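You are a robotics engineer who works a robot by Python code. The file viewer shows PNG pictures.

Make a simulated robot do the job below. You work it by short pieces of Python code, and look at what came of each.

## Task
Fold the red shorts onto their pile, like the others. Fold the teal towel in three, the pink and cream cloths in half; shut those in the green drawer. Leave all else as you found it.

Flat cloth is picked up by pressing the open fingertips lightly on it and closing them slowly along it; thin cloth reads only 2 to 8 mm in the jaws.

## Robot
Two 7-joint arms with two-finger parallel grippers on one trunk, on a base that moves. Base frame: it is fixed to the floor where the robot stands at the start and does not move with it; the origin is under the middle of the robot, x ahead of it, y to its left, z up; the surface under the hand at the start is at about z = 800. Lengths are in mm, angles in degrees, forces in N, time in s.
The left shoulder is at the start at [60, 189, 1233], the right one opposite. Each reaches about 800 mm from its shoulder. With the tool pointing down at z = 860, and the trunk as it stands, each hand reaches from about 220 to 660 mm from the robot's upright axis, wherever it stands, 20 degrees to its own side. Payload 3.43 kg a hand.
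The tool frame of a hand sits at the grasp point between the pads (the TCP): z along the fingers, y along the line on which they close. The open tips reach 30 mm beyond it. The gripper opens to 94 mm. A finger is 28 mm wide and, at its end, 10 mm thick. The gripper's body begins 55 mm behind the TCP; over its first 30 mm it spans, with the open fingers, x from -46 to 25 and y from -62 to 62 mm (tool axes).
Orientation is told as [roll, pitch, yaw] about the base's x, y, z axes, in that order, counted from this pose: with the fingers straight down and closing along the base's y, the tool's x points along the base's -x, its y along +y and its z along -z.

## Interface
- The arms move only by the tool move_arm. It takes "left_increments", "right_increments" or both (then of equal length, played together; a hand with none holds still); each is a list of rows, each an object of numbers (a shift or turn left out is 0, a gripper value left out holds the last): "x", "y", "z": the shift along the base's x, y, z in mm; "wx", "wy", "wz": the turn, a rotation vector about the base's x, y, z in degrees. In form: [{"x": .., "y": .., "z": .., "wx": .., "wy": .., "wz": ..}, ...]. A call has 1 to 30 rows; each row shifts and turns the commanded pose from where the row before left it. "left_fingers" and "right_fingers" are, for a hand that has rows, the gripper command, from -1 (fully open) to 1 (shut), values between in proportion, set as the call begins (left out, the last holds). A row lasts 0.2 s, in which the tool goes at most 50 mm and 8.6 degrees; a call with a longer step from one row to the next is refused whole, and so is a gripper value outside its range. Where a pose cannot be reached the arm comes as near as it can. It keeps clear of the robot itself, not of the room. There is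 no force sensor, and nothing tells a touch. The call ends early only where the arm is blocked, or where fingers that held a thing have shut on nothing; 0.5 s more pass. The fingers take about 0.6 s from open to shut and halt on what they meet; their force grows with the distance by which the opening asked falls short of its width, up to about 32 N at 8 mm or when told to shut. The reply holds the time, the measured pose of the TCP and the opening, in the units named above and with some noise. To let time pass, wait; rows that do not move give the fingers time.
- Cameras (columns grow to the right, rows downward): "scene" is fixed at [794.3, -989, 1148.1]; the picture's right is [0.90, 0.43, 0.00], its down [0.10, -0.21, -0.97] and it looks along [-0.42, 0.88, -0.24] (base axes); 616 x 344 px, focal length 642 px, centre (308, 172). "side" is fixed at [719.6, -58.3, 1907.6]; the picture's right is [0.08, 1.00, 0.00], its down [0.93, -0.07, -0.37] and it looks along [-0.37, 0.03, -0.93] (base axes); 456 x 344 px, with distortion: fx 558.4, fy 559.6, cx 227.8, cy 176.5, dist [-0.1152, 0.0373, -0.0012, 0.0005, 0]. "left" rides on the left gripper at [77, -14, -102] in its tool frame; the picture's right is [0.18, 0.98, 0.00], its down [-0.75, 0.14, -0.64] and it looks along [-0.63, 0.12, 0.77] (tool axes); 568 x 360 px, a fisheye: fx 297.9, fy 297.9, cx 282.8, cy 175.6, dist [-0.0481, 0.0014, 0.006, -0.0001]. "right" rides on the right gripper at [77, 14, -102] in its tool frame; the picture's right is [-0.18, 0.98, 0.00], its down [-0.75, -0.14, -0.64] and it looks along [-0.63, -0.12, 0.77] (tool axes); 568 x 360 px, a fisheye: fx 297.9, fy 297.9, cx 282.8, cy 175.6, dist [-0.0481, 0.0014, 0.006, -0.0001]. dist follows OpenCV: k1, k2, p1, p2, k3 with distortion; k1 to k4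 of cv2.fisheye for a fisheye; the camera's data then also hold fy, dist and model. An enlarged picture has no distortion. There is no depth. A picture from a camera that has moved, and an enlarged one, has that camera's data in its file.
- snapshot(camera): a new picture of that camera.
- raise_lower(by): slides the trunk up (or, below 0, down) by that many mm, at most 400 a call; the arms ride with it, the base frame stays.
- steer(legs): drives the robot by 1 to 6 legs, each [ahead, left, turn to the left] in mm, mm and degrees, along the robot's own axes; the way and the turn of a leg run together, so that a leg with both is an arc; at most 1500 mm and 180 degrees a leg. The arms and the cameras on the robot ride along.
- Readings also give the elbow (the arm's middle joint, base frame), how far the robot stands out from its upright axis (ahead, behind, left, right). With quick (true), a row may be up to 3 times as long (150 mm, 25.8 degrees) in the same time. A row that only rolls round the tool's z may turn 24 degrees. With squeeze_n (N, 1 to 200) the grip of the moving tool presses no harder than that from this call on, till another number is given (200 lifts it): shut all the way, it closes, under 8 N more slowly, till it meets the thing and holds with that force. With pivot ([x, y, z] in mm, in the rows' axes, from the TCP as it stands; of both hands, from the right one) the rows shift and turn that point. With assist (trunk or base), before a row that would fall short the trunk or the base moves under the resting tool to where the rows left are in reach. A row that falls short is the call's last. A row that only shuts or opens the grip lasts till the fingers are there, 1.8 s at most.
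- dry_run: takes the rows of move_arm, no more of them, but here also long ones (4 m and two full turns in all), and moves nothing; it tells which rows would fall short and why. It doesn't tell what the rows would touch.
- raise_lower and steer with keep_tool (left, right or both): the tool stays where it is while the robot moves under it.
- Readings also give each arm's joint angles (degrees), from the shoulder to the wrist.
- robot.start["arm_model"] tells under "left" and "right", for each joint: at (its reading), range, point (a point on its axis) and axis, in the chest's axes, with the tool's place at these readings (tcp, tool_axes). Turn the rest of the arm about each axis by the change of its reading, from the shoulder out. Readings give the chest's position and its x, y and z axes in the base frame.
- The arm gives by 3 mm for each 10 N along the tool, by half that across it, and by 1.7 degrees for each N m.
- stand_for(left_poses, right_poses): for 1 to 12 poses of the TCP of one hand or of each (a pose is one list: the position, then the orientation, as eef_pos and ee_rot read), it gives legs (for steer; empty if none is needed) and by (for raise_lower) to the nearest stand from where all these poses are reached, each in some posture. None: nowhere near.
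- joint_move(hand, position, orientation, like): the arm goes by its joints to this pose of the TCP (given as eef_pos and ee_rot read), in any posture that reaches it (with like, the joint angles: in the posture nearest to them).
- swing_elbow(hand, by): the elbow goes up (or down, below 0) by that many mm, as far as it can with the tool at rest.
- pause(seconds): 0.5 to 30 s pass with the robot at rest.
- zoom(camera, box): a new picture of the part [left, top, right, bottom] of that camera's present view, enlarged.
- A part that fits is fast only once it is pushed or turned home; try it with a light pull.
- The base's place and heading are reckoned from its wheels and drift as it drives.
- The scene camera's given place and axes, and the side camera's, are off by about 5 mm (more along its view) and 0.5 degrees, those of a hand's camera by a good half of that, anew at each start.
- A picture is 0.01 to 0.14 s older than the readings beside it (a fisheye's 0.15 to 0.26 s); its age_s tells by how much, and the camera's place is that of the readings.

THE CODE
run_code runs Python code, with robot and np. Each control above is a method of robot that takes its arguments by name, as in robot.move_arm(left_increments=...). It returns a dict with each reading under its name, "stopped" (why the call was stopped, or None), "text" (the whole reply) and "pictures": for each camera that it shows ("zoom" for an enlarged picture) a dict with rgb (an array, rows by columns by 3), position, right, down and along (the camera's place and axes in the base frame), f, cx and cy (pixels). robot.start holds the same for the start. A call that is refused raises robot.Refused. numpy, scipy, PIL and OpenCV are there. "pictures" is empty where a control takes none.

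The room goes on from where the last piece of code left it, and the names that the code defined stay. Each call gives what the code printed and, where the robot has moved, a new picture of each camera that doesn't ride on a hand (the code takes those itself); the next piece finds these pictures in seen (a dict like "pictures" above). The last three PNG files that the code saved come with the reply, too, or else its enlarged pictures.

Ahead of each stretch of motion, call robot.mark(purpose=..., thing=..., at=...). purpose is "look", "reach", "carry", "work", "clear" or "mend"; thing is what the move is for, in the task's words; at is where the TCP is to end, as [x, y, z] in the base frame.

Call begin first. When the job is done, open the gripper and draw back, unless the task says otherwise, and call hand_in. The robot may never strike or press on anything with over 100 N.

Request:
begin()

```text
The code runs in /workdir/runs/start0.
time: 0.0
left_eef_pos: [561.2, 178.0, 943.0]
left_ee_rot: [0.0, -0.4, 0.0]
left_opening: 94.1
left_joint angles: [-1.2, 62.6, 3.9, 74.5, 0.1, 38.4, 1.2]
left_elbow: [360.0, 182.1, 1337.9]
right_eef_pos: [362.5, -203.9, 1022.5]
right_ee_rot: [0.0, -0.3, 0.3]
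right_opening: 94.1
right_joint angles: [2.9, 21.5, 19.5, 122.4, 0.2, 16.2, -3.3]
right_elbow: [247.9, -198.0, 1478.0]
trunk travel left (down, up): [-805.0, 185.0]
robot x, y, heading: [-3.0, -0.2, -0.2]
stands out: [600.0, 230.0, 260.0, 270.0]
chest position: [2.6, -0.2, 1232.6]
chest axes: [[1.0, 0.0, -0.0021], [0.0, 1.0, 0.0001], [0.0021, -0.0001, 1.0]]
at 0 s; pictures: scene, side
```

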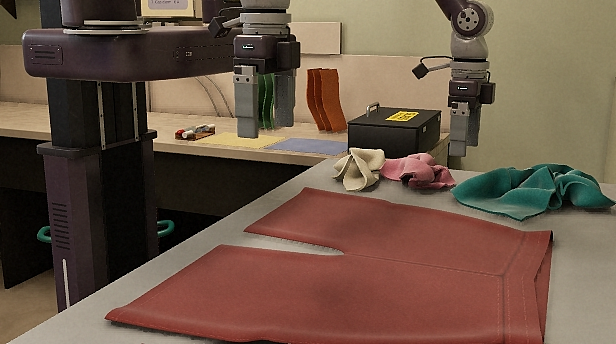

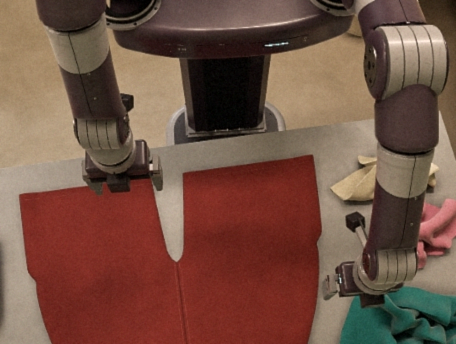

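```python
from PIL import Image
import cv2, json
print(robot.start.keys())
for k,v in robot.start.items():
    if k not in('pictures','text'): print(k, v)
def save(p,name,scale=1):
    im=Image.fromarray(np.asarray(p['rgb']).astype('uint8'))
    if scale!=1: im=im.resize((int(im.width*scale),int(im.height*scale)),Image.LANCZOS)
    im.save(name)
def snap(c):
    r=robot.snapshot(camera=c); return r['pictures'][c]
L=snap('left');R=snap('right')
save(L,'l.png',2);save(R,'r.png',2)
print({k:v for k,v in L.items() if k!='rgb'})
print({k:v for k,v in robot.start['pictures']['side'].items() if k!='rgb'})
print({k:v for k,v in robot.start['pictures']['scene'].items() if k!='rgb'})
```

```text
dict_keys(['stopped', 'text', 'time', 'left_eef_pos', 'left_ee_rot', 'left_opening', 'left_joint angles', 'left_elbow', 'right_eef_pos', 'right_ee_rot', 'right_opening', 'right_joint angles', 'right_elbow', 'trunk travel left (down, up)', 'robot x, y, heading', 'stands out', 'chest position', 'chest axes', 'pictures', 'arm_model'])
stopped None
time 0.0
left_eef_pos [561.2, 178.0, 943.0]
left_ee_rot [0.0, -0.4, 0.0]
left_opening 94.1
left_joint angles [-1.2, 62.6, 3.9, 74.5, 0.1, 38.4, 1.2]
left_elbow [360.0, 182.1, 1337.9]
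right_eef_pos [362.5, -203.9, 1022.5]
right_ee_rot [0.0, -0.3, 0.3]
right_opening 94.1
right_joint angles [2.9, 21.5, 19.5, 122.4, 0.2, 16.2, -3.3]
right_elbow [247.9, -198.0, 1478.0]
trunk travel left (down, up) [-805.0, 185.0]
robot x, y, heading [-3.0, -0.2, -0.2]
stands out [600.0, 230.0, 260.0, 270.0]
chest position [2.6, -0.2, 1232.6]
chest axes [[1.0, 0.0, -0.0021], [0.0, 1.0, 0.0001], [0.0021, -0.0001, 1.0]]
arm_model {'left': {'at': [-1.23, 62.55, 3.9, 74.55, 0.07, 38.44, 1.2], 'range': [[-129.0, 129.0], [-18.0, 155.0], [-26.0, 95.0], [2.0, 147.0], [-164.0, 164.0], [-115.0, 55.0], [-172.0, 172.0]], 'point': [[57.6, 188.9, -99.5], [57.4, 188.9, 0.5], [198.1, 185.9, 74.0], [357.4, 182.5, 106.0], [438.9, 180.8, 60.7], [554.9, 178.3, -82.0], [555.8, 178.2, -152.0]], 'axis': [[-0.0021, 0.0001, 1.0], [0.0214, 0.9998, 0.0], [0.0214, 0.9998, 0.0], [0.0214, 0.9998, 0.0], [-0.6309, 0.0136, 0.7758], [0.0205, 0.9998, -0.0008], [-0.012, 0.001, 0.9999]], 'slides': [False, False, False, False, False, False, False], 'tcp': [557.4, 178.0, -287.0], 'tool_axes': [[-0.9999, -0.0005, -0.012], [-0.0004, 1.0, -0.001], [0.012, -0.001, -0.9999]]}, 'right': {'at': [2.86, 21.53, 19.47, 122.39, 0.16, 16.19, -3.33], 'range': [[-129.0, 129.0], [-18.0, 155.0], [-26.0, 95.0], [2.0, 147.0], [-164.0, 164.0], [-115.0, 55.0], [-172.0, 172.0]], 'point': [[57.6, -188.7, -99.5], [57.4, -188.7, 0.5], [115.3, -191.6, 148.3], [245.3, -198.1, 245.7], [303.3, -201.0, 172.8], [356.2, -203.7, -3.4], [356.8, -203.6, -73.4]], 'axis': [[0.0021, -0.0001, -1.0], [0.0499, 0.9988, 0.0], [0.0499, 0.9988, 0.0], [0.0499, 0.9988, 0.0], [0.2875, -0.0144, -0.9577], [0.0526, 0.9986, 0.0008], [0.0094, 0.0003, -1.0]], 'slides': [False, False, False, False, False, False, False], 'tcp': [358.1, -203.6, -208.4], 'tool_axes':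 [[-0.9999, -0.0056, -0.0094], [-0.0056, 1.0, 0.0003], [0.0094, 0.0003, -1.0]]}}
{'position': array([ 482.5,  162.9, 1044.7]), 'right': array([-0.1837,  0.9829, -0.0029]), 'down': array([0.7479, 0.1416, 0.6485]), 'along': array([ 0.6379,  0.117 , -0.7612]), 'f': 297.9, 'cx': 282.8, 'cy': 175.6, 'fy': 297.9, 'dist': array([-0.0481,  0.0014,  0.006 , -0.0001]), 'model': 'fisheye', 'age_s': 0.244}
{'position': array([ 719.6,  -58.3, 1907.6]), 'right': array([0.0774, 0.997 , 0.    ]), 'down': array([ 0.927, -0.072, -0.368]), 'along': array([-0.3669,  0.0285, -0.9298]), 'f': 558.4, 'cx': 227.8, 'cy': 176.5, 'fy': 559.6, 'dist': array([-0.1152,  0.0373, -0.0012,  0.0005,  0.    ]), 'model': 'radial', 'age_s': 0.074}
{'position': array([ 794.3, -989. , 1148.1]), 'right': array([0.9008, 0.4343, 0.    ]), 'down': array([ 0.1025, -0.2126, -0.9717]), 'along': array([-0.4221,  0.8753, -0.236 ]), 'f': 641.9, 'cx': 308.0, 'cy': 172.0, 'age_s': 0.088}
at 0 s; pictures: l.png, r.png
```

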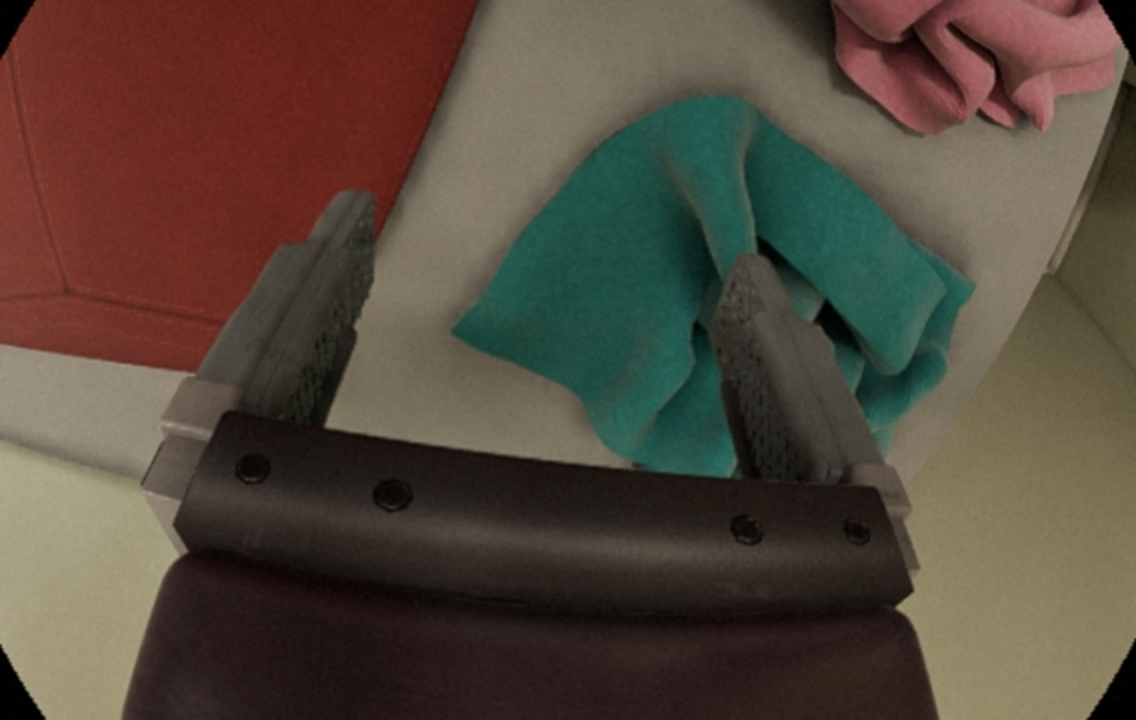

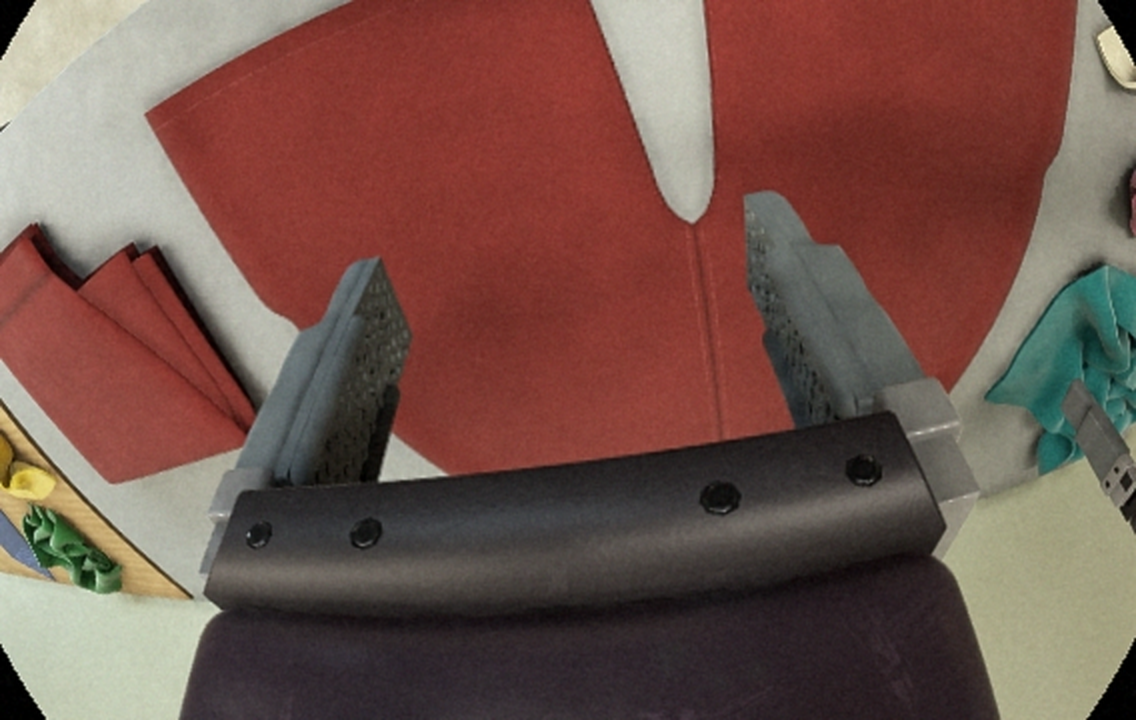

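```python
def ray(p,uv):
    uv=np.asarray(uv,float).reshape(-1,1,2)
    K=np.array([[p['f'],0,p['cx']],[0,p.get('fy',p['f']),p['cy']],[0,0,1]])
    m=p.get('model')
    if m=='fisheye': n=cv2.fisheye.undistortPoints(uv,K,np.asarray(p['dist'],float)).reshape(-1,2)
    elif m=='radial': n=cv2.undistortPoints(uv,K,np.asarray(p['dist'],float)).reshape(-1,2)
    else: n=(uv.reshape(-1,2)-[p['cx'],p['cy']])/[K[0,0],K[1,1]]
    d=n[:,:1]*np.asarray(p['right'])+n[:,1:]*np.asarray(p['down'])+np.asarray(p['along'])
    return d/np.linalg.norm(d,axis=1,keepdims=True)
def unp(p,uv,z=800):
    d=ray(p,uv);o=np.asarray(p['position']);t=(z-o[2])/d[:,2]
    return (o+t[:,None]*d).squeeze()
def proj(p,P):
    P=np.asarray(P,float).reshape(-1,3)-np.asarray(p['position'])
    x=P@np.asarray(p['right']);y=P@np.asarray(p['down']);z=P@np.asarray(p['along'])
    m=p.get('model');fx=p['f'];fy=p.get('fy',fx)
    if m=='fisheye':
        r=np.hypot(x,y)+1e-9;th=np.arctan2(r,z);k=p['dist']
        td=th*(1+k[0]*th**2+k[1]*th**4+k[2]*th**6+k[3]*th**8)
        td=np.where(th>1.5,9,td)
        a=td*x/r;b=td*y/r
    else:
        zz=np.where(z>1,z,1e-3);a=x/zz;b=y/zz
        if m=='radial':
            k=p['dist'];r2=a*a+b*b;s=1+k[0]*r2+k[1]*r2**2+k[4]*r2**3
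            a,b=a*s+2*k[2]*a*b+k[3]*(r2+2*a*a), b*s+k[2]*(r2+2*b*b)+2*k[3]*a*b
    return np.c_[a*fx+p['cx'],b*fy+p['cy']]
def tri(obs):
    A=np.zeros((3,3));b=np.zeros(3)
    for p,uv in obs:
        d=ray(p,uv)[0];M=np.eye(3)-np.outer(d,d);A+=M;b+=M@np.asarray(p['position'])
    X=np.linalg.solve(A,b)
    return X,[float(np.linalg.norm(np.cross(ray(p,uv)[0],X-p['position']))) for p,uv in obs]
def ortho(p,xr=(150,900),yr=(-900,600),z=800,s=1.0,name=None,grid=100,gain=1):
    # picture: up=+x, left=+y
    xs=np.arange(xr[1],xr[0],-1/s);ys=np.arange(yr[1],yr[0],-1/s)
    Y,X=np.meshgrid(ys,xs)
    uv=proj(p,np.c_[X.ravel(),Y.ravel(),np.full(X.size,z)]).reshape(*X.shape,2).astype('float32')
    im=cv2.remap(np.asarray(p['rgb']).astype('uint8'),uv[...,0],uv[...,1],cv2.INTER_CUBIC)
    if gain!=1: im=np.clip(im*float(gain),0,255).astype('uint8')
    if grid:
        o=im.copy()
        for x in np.arange(np.ceil(xr[0]/grid)*grid,xr[1],grid):
            r=int((xr[1]-x)*s);cv2.line(o,(0,r),(o.shape[1],r),(255,255,255),1)
        for y in np.arange(np.ceil(yr[0]/grid)*grid,yr[1],grid):
            c=int((yr[1]-y)*s);cv2.line(o,(c,0),(c,o.shape[0]),(255,255,255),1)
        im=cv2.addWeighted(im,.72,o,.28,0)
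        for x in np.arange(np.ceil(xr[0]/grid)*grid,xr[1],grid):
            cv2.putText(im,str(int(x)),(2,int((xr[1]-x)*s)-2),0,.45,(255,255,0),1)
        for y in np.arange(np.ceil(yr[0]/grid)*grid,yr[1],grid):
            cv2.putText(im,str(int(y)),(int((yr[1]-y)*s)+2,12),0,.45,(255,255,0),1)
    if name: Image.fromarray(im).save(name)
    return im
def zoom(c,box):
    return robot.zoom(camera=c,box=box)['pictures']['zoom']
S=snap('side');C=snap('scene')
ortho(R,name='or.png',yr=(-1000,500),xr=(100,1000));ortho(S,name='os.png',yr=(-1000,500),xr=(100,1000))
save(C,'c.png',2.5)
```

```text
at 0 s; pictures: or.png, os.png, c.png
```

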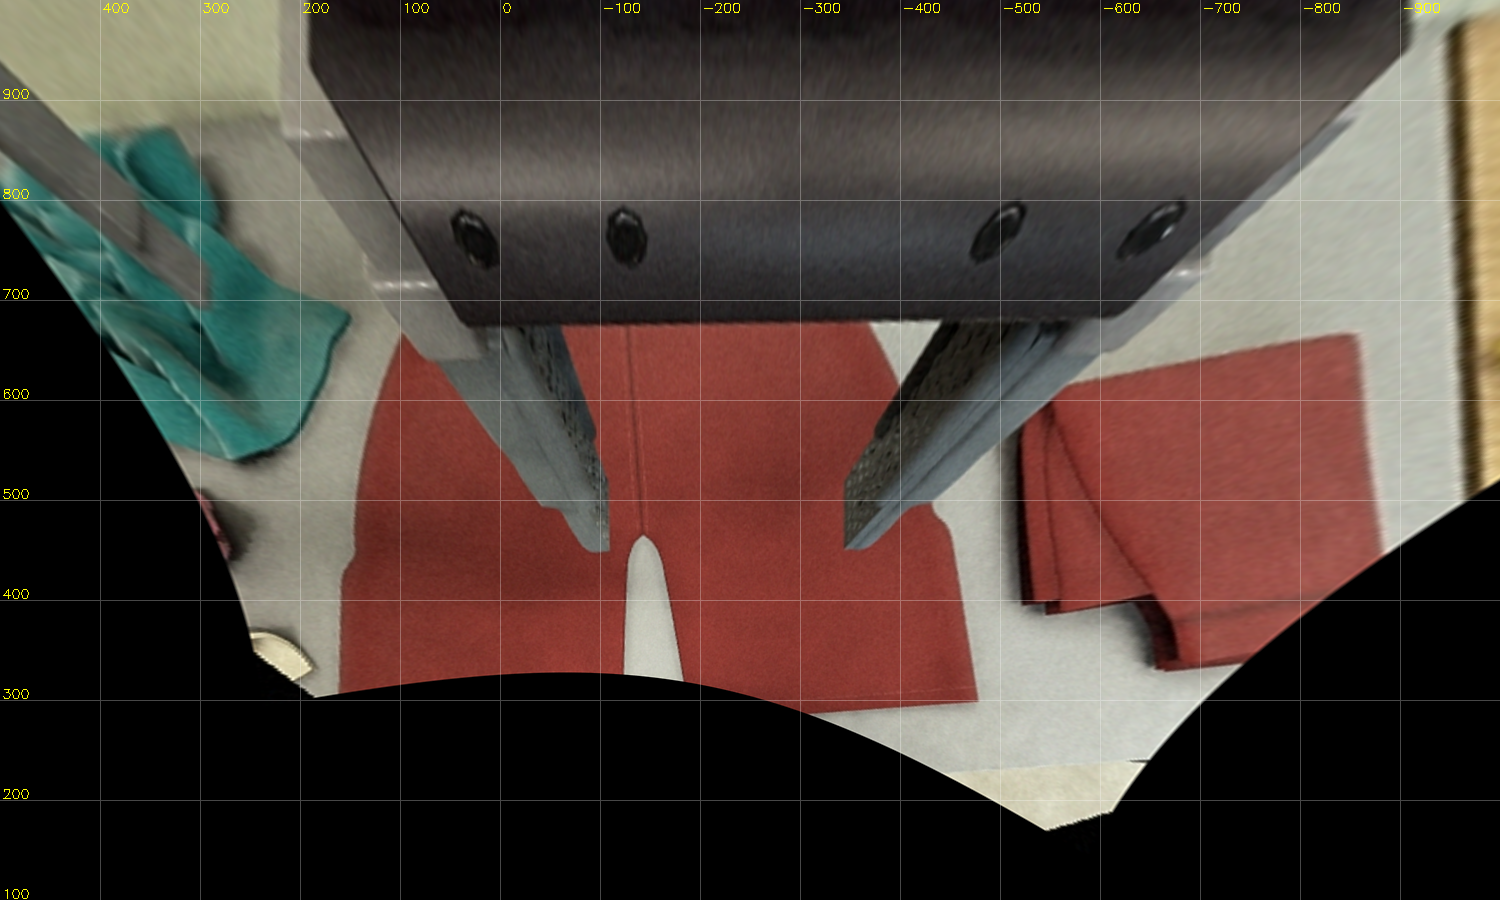

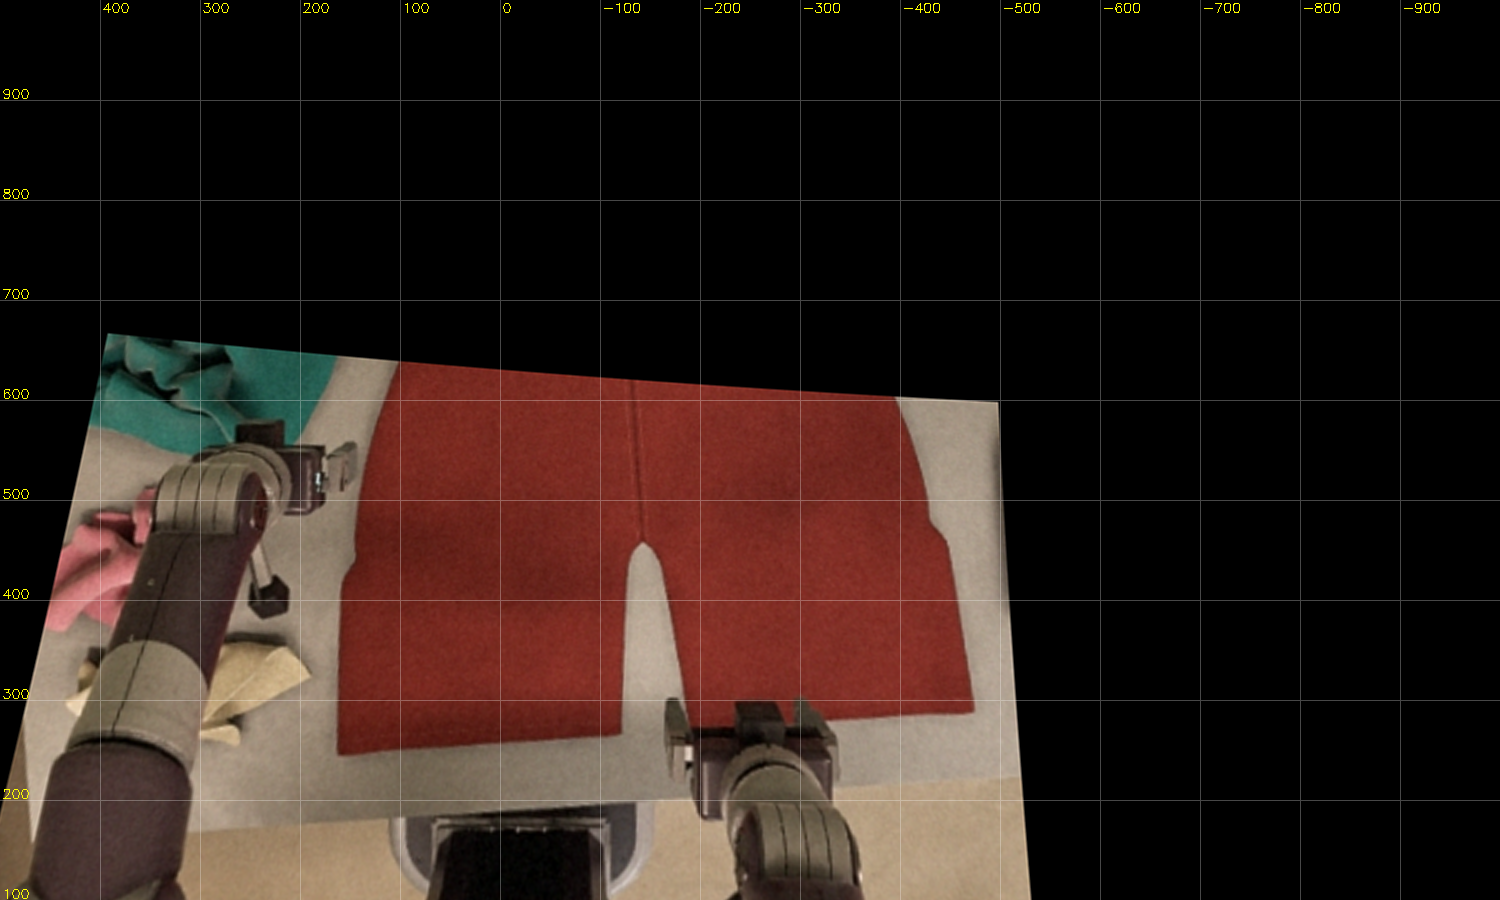

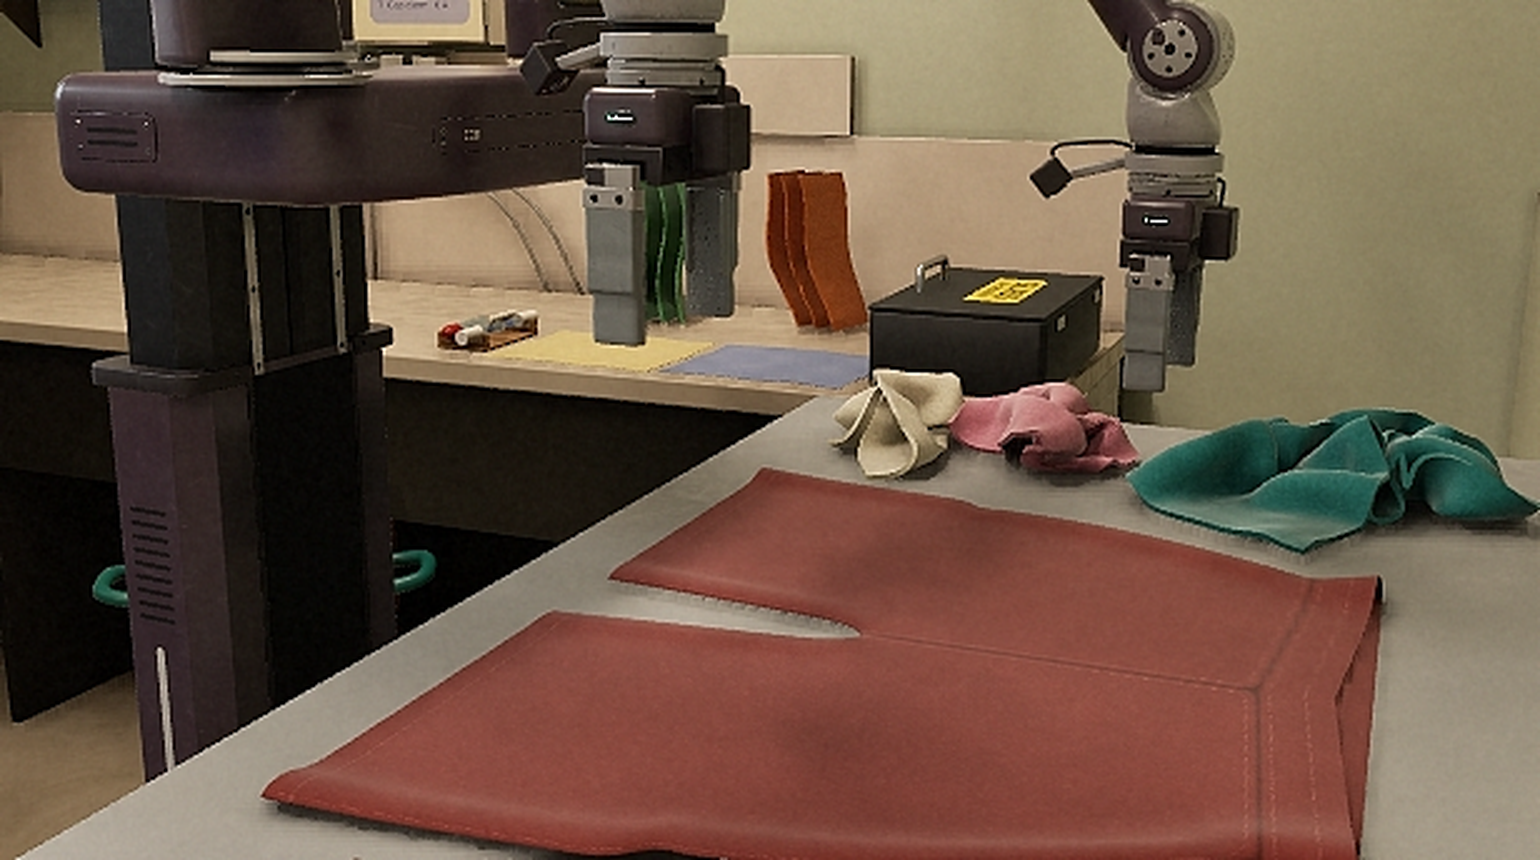

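```python
ortho(C,name='oc.png',yr=(-700,700),xr=(100,1000))
Z1=zoom('right',[0,80,150,260]);save(Z1,'z1.png',2)
Z2=zoom('right',[0,170,110,320]);save(Z2,'z2.png',2)
print(Z1['rgb'].shape)
```

```text
(568, 568, 3)
at 0 s; pictures: oc.png, z1.png, z2.png
```

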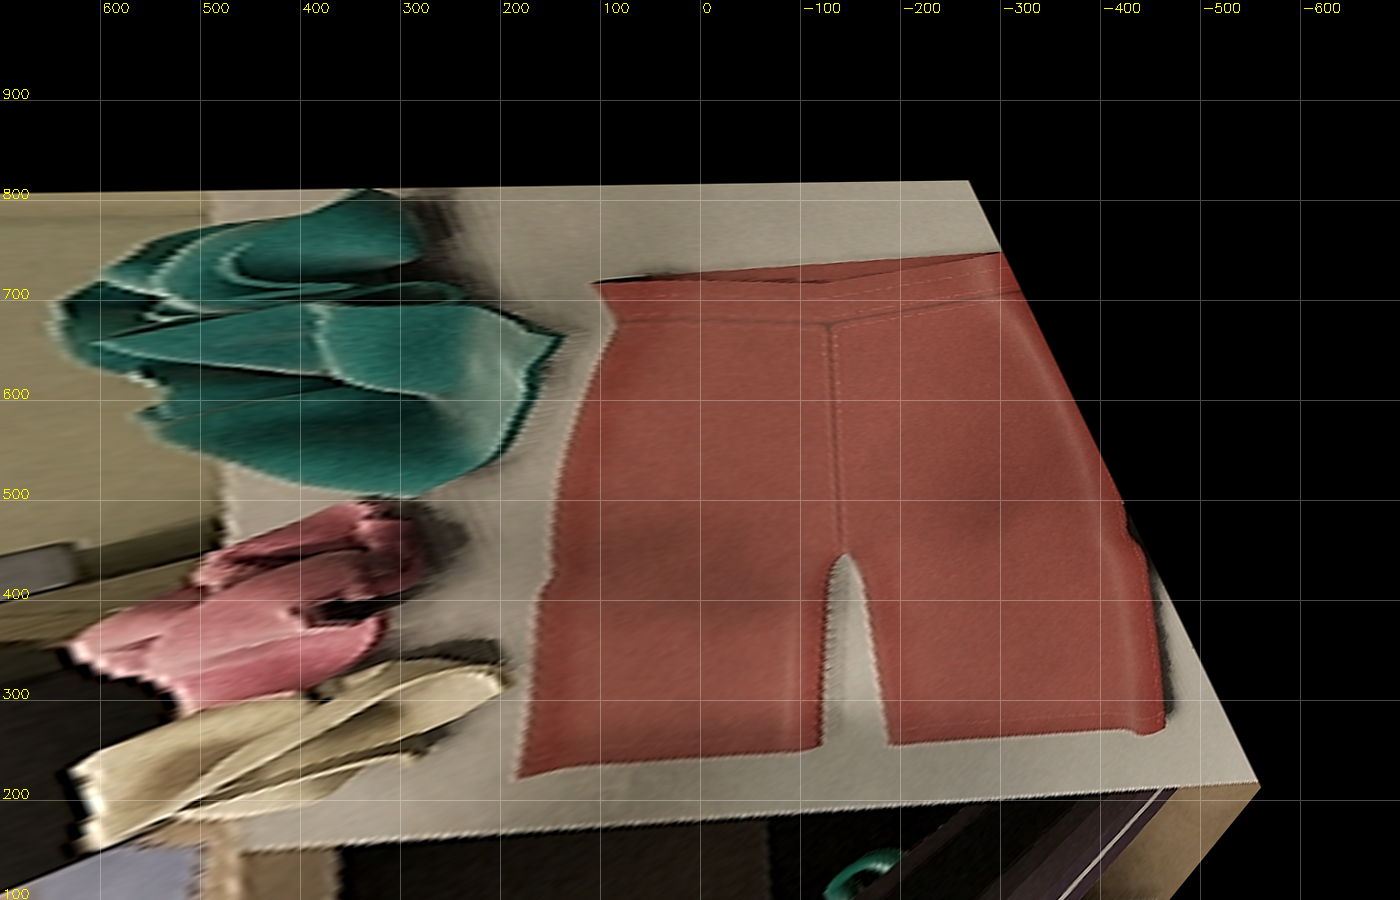

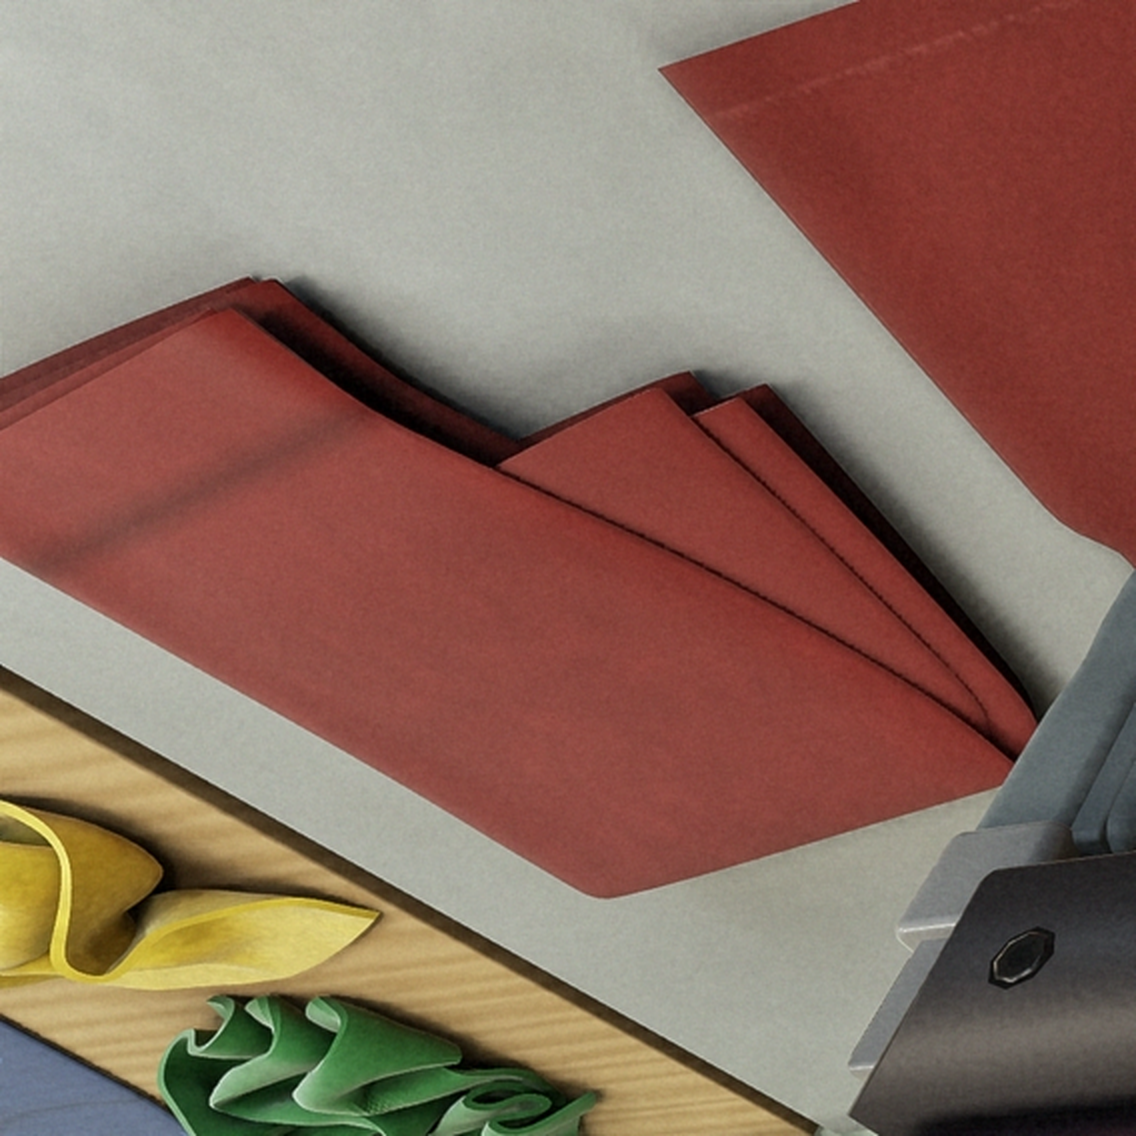

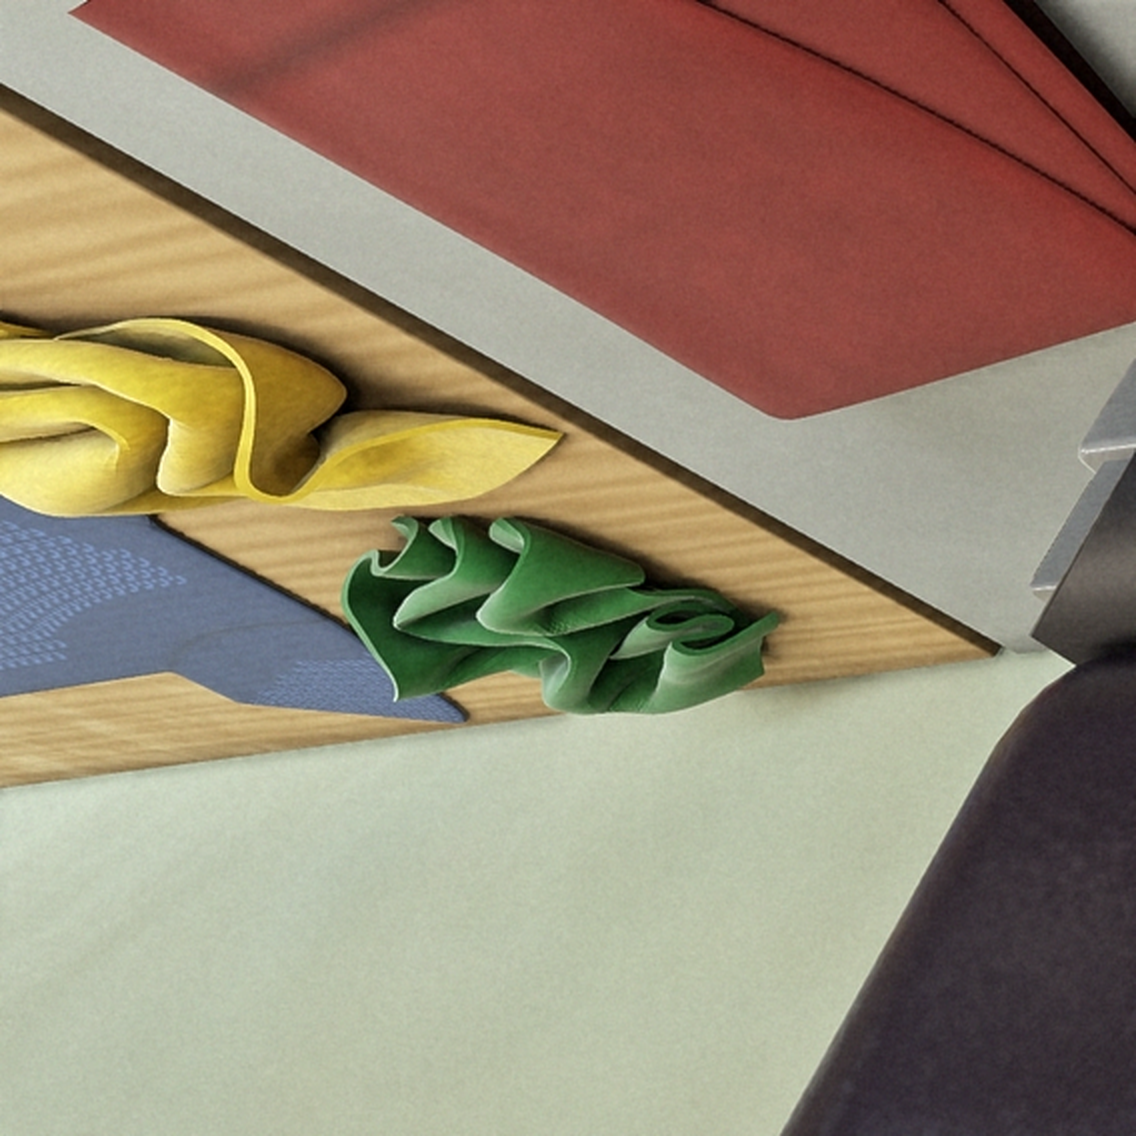

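```python
import time
Z3=zoom('side',[140,30,320,180]);save(Z3,'z1.png',2)
Z4=zoom('scene',[0,100,260,344]);save(Z4,'z2.png',1.7)
Z5=zoom('scene',[320,120,616,250]);save(Z5,'z3.png',2)
print(Z3['rgb'].shape,Z4['rgb'].shape,Z5['rgb'].shape)
```

```text
(347, 456, 3) (344, 616, 3) (344, 616, 3)
at 0 s; pictures: z1.png, z2.png, z3.png
```

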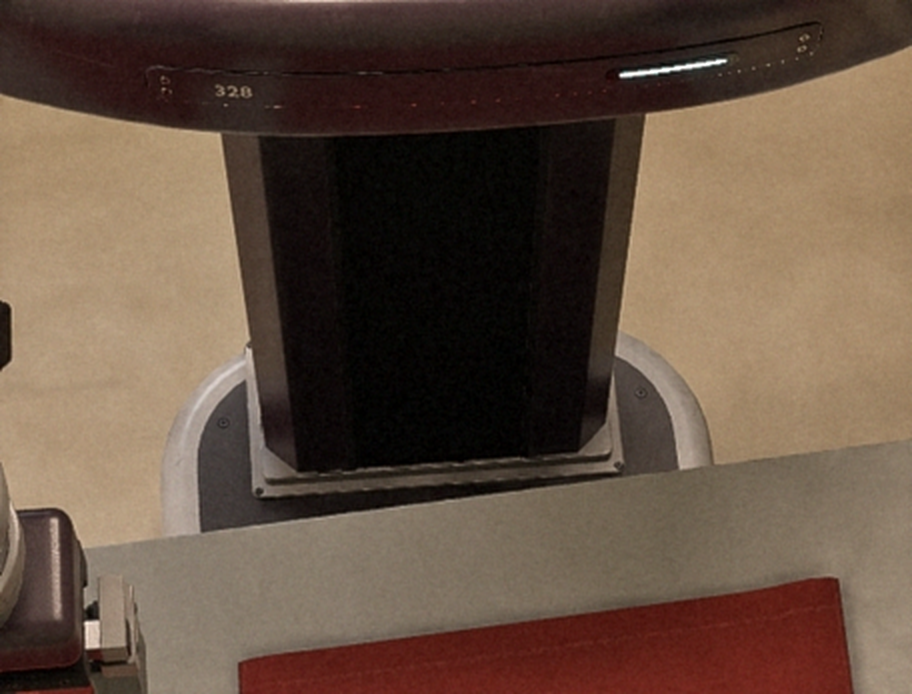

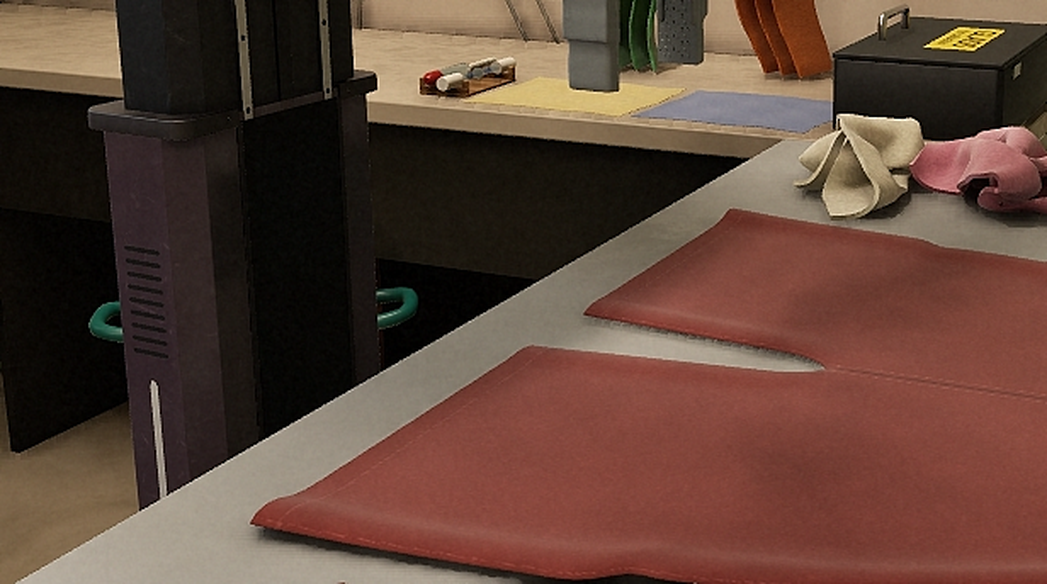

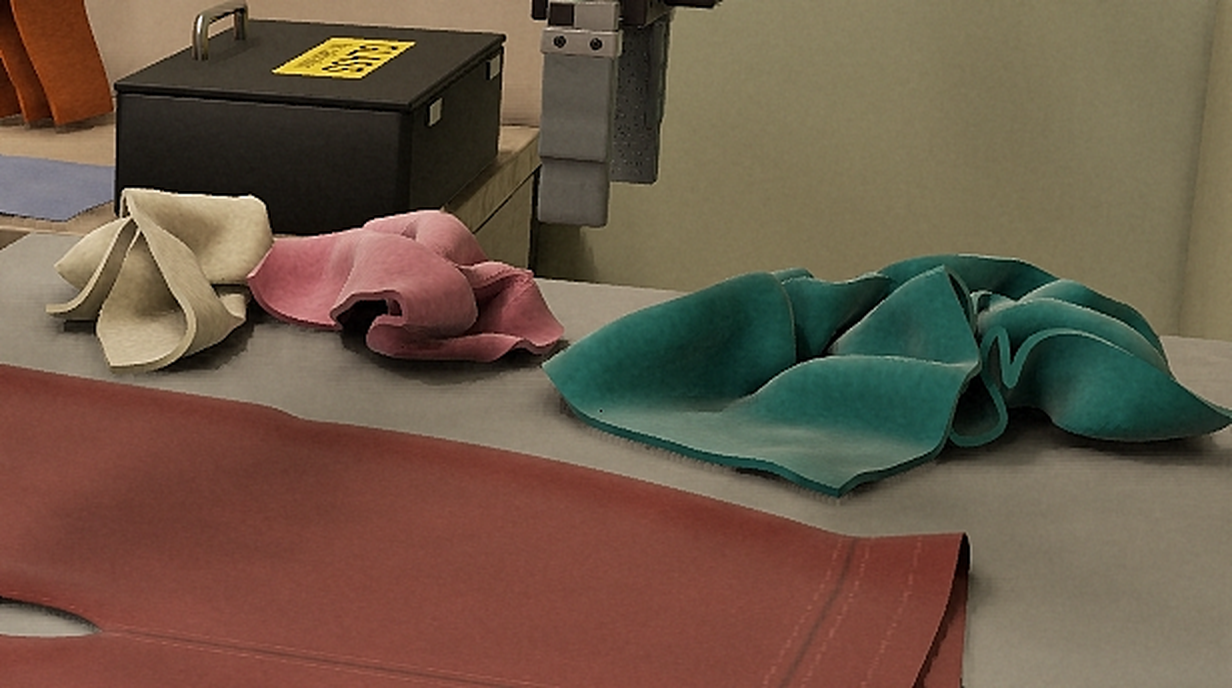

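```python
np.set_printoptions(precision=1,suppress=True)
for z in (150,200,250,300): print(z,unp(Z3,[[255/2,495/2],[622/2,468/2],[162/2,480/2],[712/2,455/2]],z).tolist())
print('chest',unp(Z3,[[400/2,133/2]],1050))
print('hemR',tri([(S,(20,194)),(C,(262/2.5,796/2.5)),(R,(146/2,115/2))]))
print('crotch',tri([(S,(177,262)),(C,(861/2.5,635/2.5)),(R,(693/2,223/2))]))
print('hemL',tri([(S,(313.5,155)),(C,(762/2.5,467/2.5))]))
print('hemLi',tri([(S,(183,172.5)),(C,(609/2.5,577/2.5))]))
print('towel corner',tri([(Z5,(838/2,492/2)),(L,(452/2,332/2)),(R,(985/2,398/2))]))
print('seam/waistband',tri([(C,(1256/2.5,688/2.5)),(L,(66/2,291/2))]))
ortho(L,name='ol.png',yr=(-400,600),xr=(300,1000))
ortho(Z1,name='o1.png',yr=(-950,-400),xr=(250,750),z=830,s=2)
```

```text
150 [[-133.46393390862931, -137.17440846132646, 150.0], [-134.5662336894328, 142.95217729599915, 150.0], [-151.56243382297555, -207.10216510548685, 150.0], [-140.22779333831227, 212.64392013834248, 150.0]]
200 [[-109.19607051796515, -134.93059848006433, 200.0], [-110.26701220304699, 137.22697880669557, 200.0], [-126.77970641563104, -202.8690584513708, 200.0], [-115.76751246273443, 204.9361390693182, 200.0]]
250 [[-84.92820712730077, -132.6867884988022, 250.0], [-85.96779071666117, 131.501780317392, 250.0], [-101.99697900828642, -198.6359517972548, 250.0], [-91.3072315871566, 197.2283580002939, 250.0]]
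300 [[-60.660343736636605, -130.44297851754007, 300.0], [-61.668569230275466, 125.77658182808845, 300.0], [-77.2142516009419, -194.40284514313873, 300.0], [-66.84695071157876, 189.52057693126955, 300.0]]
chest [ 150.5  -32.1 1050. ]
hemR (array([ 292.8, -472.3,  806.9]), [4.003533166030064, 8.043723189091862, 8.203454501623394])
crotch (array([ 457.2, -143.9,  803.2]), [4.201922800265336, 9.027179458796205, 5.936072202529052])
hemL (array([240.4, 162.1, 803.8]), [8.091459193384074, 8.091459193384157])
hemLi (array([ 261.5, -121. ,  799.8]), [4.408641992216767, 4.408641992216725])
towel corner (array([671.2, 138.8, 808.2]), [9.508076714752166, 5.987653945331533, 3.9809525605400484])
seam/waistband (array([ 683.7, -134.3,  806.9]), [6.688270239900934, 6.688270239901151])
at 0 s; pictures: ol.png, o1.png
```

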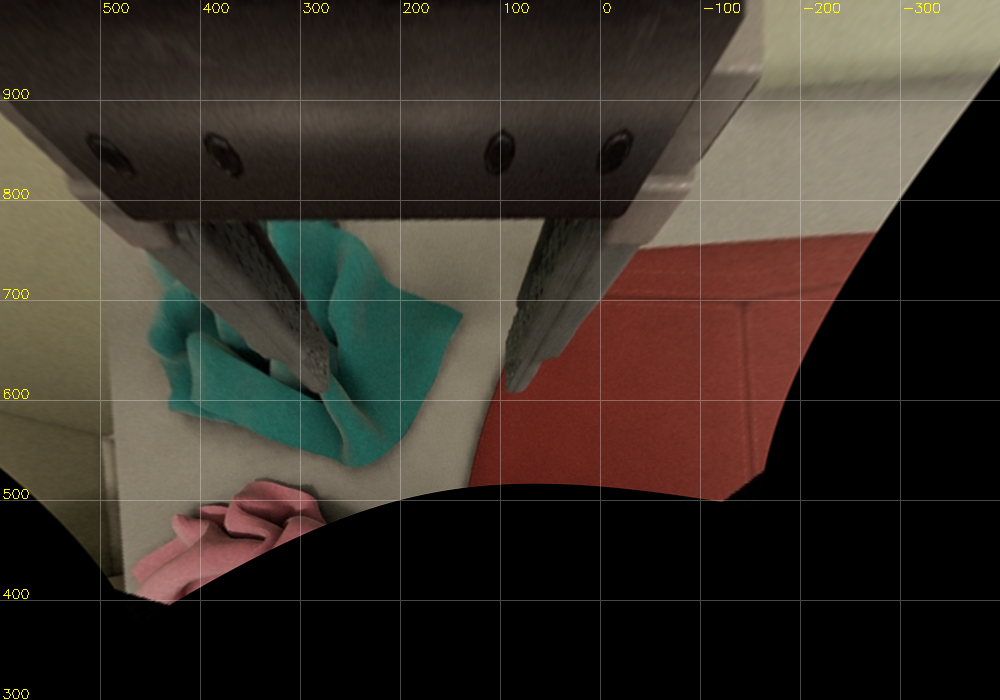

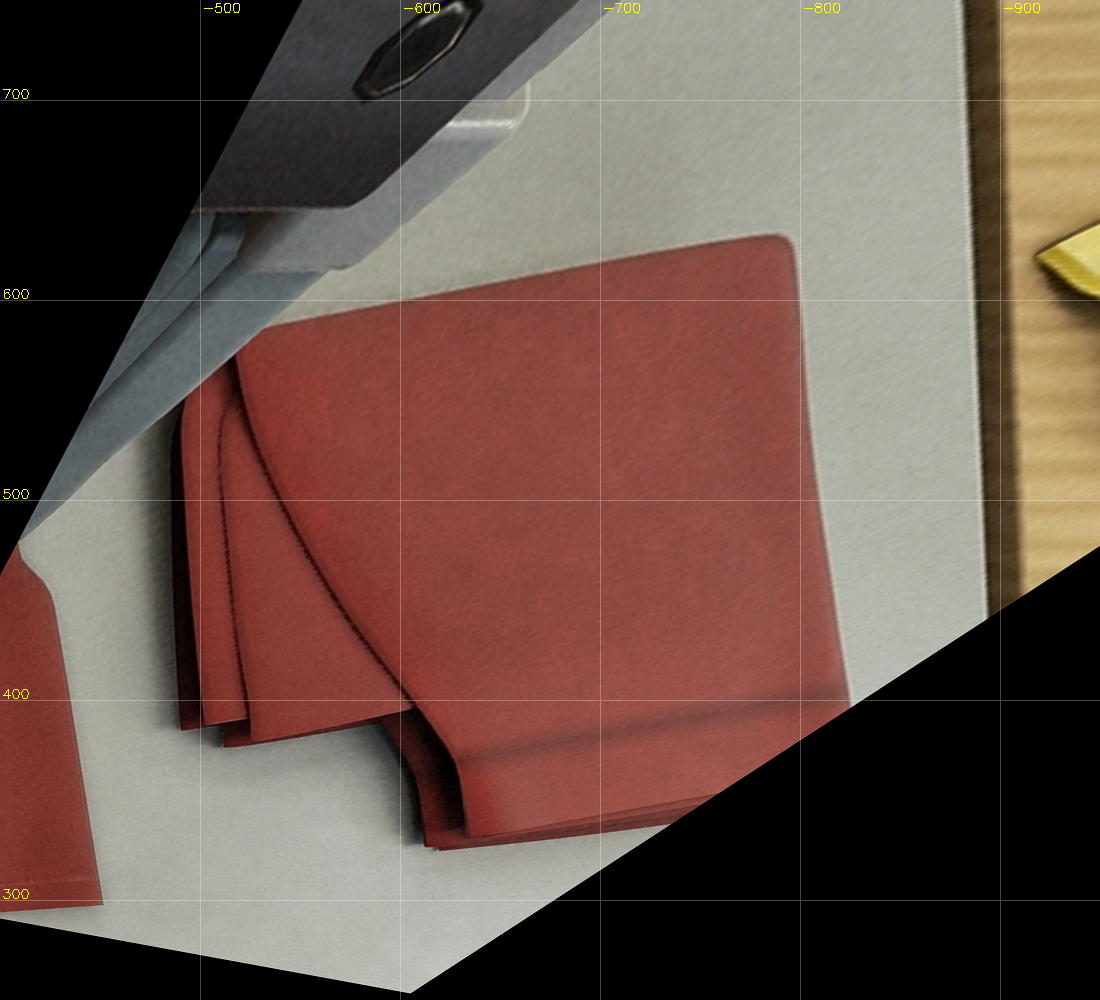

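```python
from scipy.spatial.transform import Rotation as Rot
from scipy.optimize import least_squares
AM=robot.start['arm_model']
R0=np.diag([-1.,1,-1])
def rpy2R(r): return Rot.from_euler('xyz',r,degrees=True).as_matrix()@R0
def R2rpy(M): return Rot.from_matrix(M@R0.T).as_euler('xyz',degrees=True)
def rv(v): return Rot.from_rotvec(np.radians(v)).as_matrix()
def rz(a): return rv([0,0,a])
def _rod(a,t):
    K=np.array([[0,-a[2],a[1]],[a[2],0,-a[0]],[-a[1],a[0],0]]);return np.eye(3)+np.sin(t)*K+(1-np.cos(t))*K@K
def fk(h,q,pts=False):
    m=AM[h];M=np.eye(3);t=np.zeros(3);P=[]
    for i in range(7):
        a=np.array(m['axis'][i]);a=a/np.linalg.norm(a);p=np.array(m['point'][i])
        P.append(M@p+t)
        Q=_rod(a,np.radians(q[i]-m['at'][i]));t=t+M@(p-Q@p);M=M@Q
    pos=M@np.array(m['tcp'])+t;O=M@np.array(m['tool_axes']).T
    return (pos,O,np.array(P+[pos])) if pts else (pos,O)
def ik(h,pos,O,base=(0,0,0),cz=1232.6,q0=None):
    B=rz(base[2]);p=B.T@(np.array(pos)-[base[0],base[1],cz])-[5,0,0];Ob=B.T@O
    rg=np.array(AM[h]['range'],float);lo=rg[:,0]+2;hi=rg[:,1]-2
    if q0 is None:
        q0=np.array([0,45,15,90,0,30,0.]);s=np.array(AM[h]['point'][1]);a=np.degrees(np.arctan2(p[1]-s[1],p[0]-s[0]));q0[0]=a if h=='left' else -a
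    q0=np.clip(q0,lo+.1,hi-.1)
    def f(q):
        a,b=fk(h,q);return np.r_[a-p,200*Rot.from_matrix(b@Ob.T).as_rotvec(),0.003*(q-q0)]
    r=least_squares(f,q0,bounds=(lo,hi),max_nfev=60)
    return r.x,np.linalg.norm(r.fun[:6])
for cz in (1300,1232,1180,1130):
  for tilt in (0,10,20,30):
    best=0
    for d in range(540,800,10):
        q,e=ik('left',[60+d,189,830],rpy2R([0,-tilt,0]),cz=cz)
        if e<1.5: best=d;qb=q
        else: break
    print(cz,tilt,best,qb)
print(rpy2R([0,-20,0])[:,2])
```

```text
Traceback (most recent call last):
  File "code6", line 37, in <module>
    print(cz,tilt,best,qb)
                       ^^
NameError: name 'qb' is not defined
at 0 s; pictures: none, as the robot has not moved
```

```python
for cz in (1300,1232,1180,1130):
  for tilt in (0,10,20,30):
    best=0;qb=None
    for d in range(400,800,10):
        q,e=ik('left',[60+d,189,830],rpy2R([0,-tilt,0]),cz=cz)
        if e<1.5: best=d;qb=q
        else: break
    print(cz,tilt,best,qb)
print(rpy2R([0,-20,0])[:,2])
```

```text
1300 0 530 [  0.  108.9  -7.2  28.8  -0.   49.7  -0. ]
1300 10 570 [  0.  117.  -12.3  19.6   0.   45.6  -0. ]
1300 20 590 [  0.  106.9  -4.4  31.9   0.   25.7  -0. ]
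1300 30 620 [  0.  114.3  -8.3  25.1   0.   19.   -0. ]
1232 0 550 [ 0.  95.4 -3.7 37.5 -0.  50.9 -0. ]
1232 10 590 [ 0.  99.1 -5.6 32.8  0.  43.8 -0. ]
1232 20 630 [  0.  110.8 -12.3  19.6   0.   41.8  -0. ]
1232 30 650 [  0.  103.4  -6.2  29.7   0.   23.2  -0. ]
1180 0 560 [ 0.  89.  -6.5 44.6 -0.  53.  -0. ]
1180 10 610 [ 0.  97.4 -8.2 28.8  0.  52.1 -0. ]
1180 20 640 [ 0.  96.2 -6.7 31.2  0.  39.4 -0. ]
1180 30 670 [ 0.  99.6 -7.6 28.4  0.  29.7 -0. ]
1130 0 560 [  0.   83.2 -12.3  56.   -0.   53.   -0. ]
1130 10 610 [ 0.  84.8 -4.2 39.5  0.  50.  -0. ]
1130 20 650 [ 0.  90.1 -6.4 33.3  0.  43.2 -0. ]
1130 30 680 [ 0.  92.  -6.3 32.3  0.  32.2 -0. ]
[ 0.3  0.  -0.9]
at 0 s; pictures: none, as the robot has not moved
```

```python
from scipy.spatial.transform import Slerp, RotationSpline
from scipy.interpolate import PchipInterpolator
ST={'r':robot.start}
CMD={}
def meas(h): r=ST['r'];return np.array(r[h+'_eef_pos'],float),rpy2R(r[h+'_ee_rot'])
def sync():
    for h in('left','right'): CMD[h]=meas(h)
sync()
def rep(r):
    print('t',r['time'],'stop',r['stopped'],'base',r['robot x, y, heading'],'cz',r['chest position'][2])
    for h in('left','right'): print(' ',h,r[h+'_eef_pos'],r[h+'_ee_rot'],'open',r[h+'_opening'],'q',r[h+'_joint angles'])
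def upd(r,resync=False,quiet=False):
    ST['r']=r
    for h in('left','right'):
        p,M=meas(h)
        if resync or r['stopped'] or np.linalg.norm(p-CMD[h][0])>12: CMD[h]=(p,M)
    if not quiet: rep(r)
    return r
def asR(o,prev):
    if o is None: return prev
    o=np.asarray(o,float);return o if o.shape==(3,3) else rpy2R(o)
def plan(left=None,right=None,v=40,w=7.5,lin=False,ease=True,start=None):
    W={h:x for h,x in(('left',left),('right',right)) if x is not None}
    n=max(len(x) for x in W.values());P={};O={}
    for h,x in W.items():
        assert len(x)==n
        s=(start or CMD)[h];P[h]=[s[0]];O[h]=[s[1]]
        for p,o in x:
            P[h].append(P[h][-1] if p is None else np.array(p,float));O[h].append(asR(o,O[h][-1]))
        P[h]=np.array(P[h])
    seg=[max(max(np.linalg.norm(P[h][i+1]-P[h][i])/v,np.degrees(Rot.from_matrix(O[h][i+1]@O[h][i].T).magnitude())/w,1e-3) for h in W) for i in range(n)]
    T=np.r_[0,np.cumsum(seg)]
    N=max(1,int(np.ceil(T[-1]-1e-6)))
    while True:
        if ease and N>=3:
            wt=np.ones(N+1);wt[0]=wt[-1]=0.5
        else: wt=np.ones(N)
        ts=np.r_[0,np.cumsum(wt)]/wt.sum()*T[-1];ts[-1]=T[-1]
        rows={};ok=True;traj={}
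        for h in W:
            pp=np.array([np.interp(ts,T,P[h][:,k]) for k in range(3)]).T if lin or n==1 else PchipInterpolator(T,P[h])(ts)
            rr=Slerp(T,Rot.from_matrix(np.array(O[h])))(ts)
            d=np.diff(pp,axis=0);dw=np.degrees((rr[1:]*rr[:-1].inv()).as_rotvec())
            if np.linalg.norm(d,axis=1).max()>49.5 or np.linalg.norm(dw,axis=1).max()>8.5: ok=False
            rows[h]=[dict(zip(('x','y','z','wx','wy','wz'),map(float,np.round(np.r_[a,b],3)))) for a,b in zip(d,dw)]
            traj[h]=(pp,rr.as_matrix())
        if ok: break
        N+=1
    return rows,traj
def dry(left=None,right=None,**k):
    rows,tr=plan(left,right,**k)
    n=len(next(iter(rows.values())))
    if n>30:
        m=int(np.ceil(n/30));rows={}
        for h,(pp,rr) in tr.items():
            idx=np.unique(np.r_[np.arange(0,n,m),n]);r=Rot.from_matrix(rr[idx])
            rows[h]=[dict(zip(('x','y','z','wx','wy','wz'),map(float,np.r_[a,b]))) for a,b in zip(np.diff(pp[idx],axis=0),np.degrees((r[1:]*r[:-1].inv()).as_rotvec()))]
    r=robot.dry_run(**{h+'_increments':x for h,x in rows.items()});print(n,'rows:',r['text'][:900]);return r
def fing(mm): return float(np.clip(1-2*mm/94.,-1,1))
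def go(left=None,right=None,lf=None,rf=None,quiet=False,extra={},**k):
    rows,tr=plan(left,right,**k)
    n=len(next(iter(rows.values())));m=int(np.ceil(n/30));c=int(np.ceil(n/m))
    for i in range(0,n,c):
        a={h+'_increments':x[i:i+c] for h,x in rows.items()}
        if i==0:
            if lf is not None: a['left_fingers']=fing(lf)
            if rf is not None: a['right_fingers']=fing(rf)
        r=robot.move_arm(**a,**extra)
        for h in rows: j=min(n,i+c);CMD[h]=(tr[h][0][j],tr[h][1][j])
        upd(r,quiet=True)
        if r['stopped']: break
    if not quiet or r['stopped']: rep(r)
    return r
wp=[([140,-450,1000],[0,12,-10])]
dry(right=wp)
```

```text
10 rows: every row is in reach
at 0 s; pictures: scene, side
```

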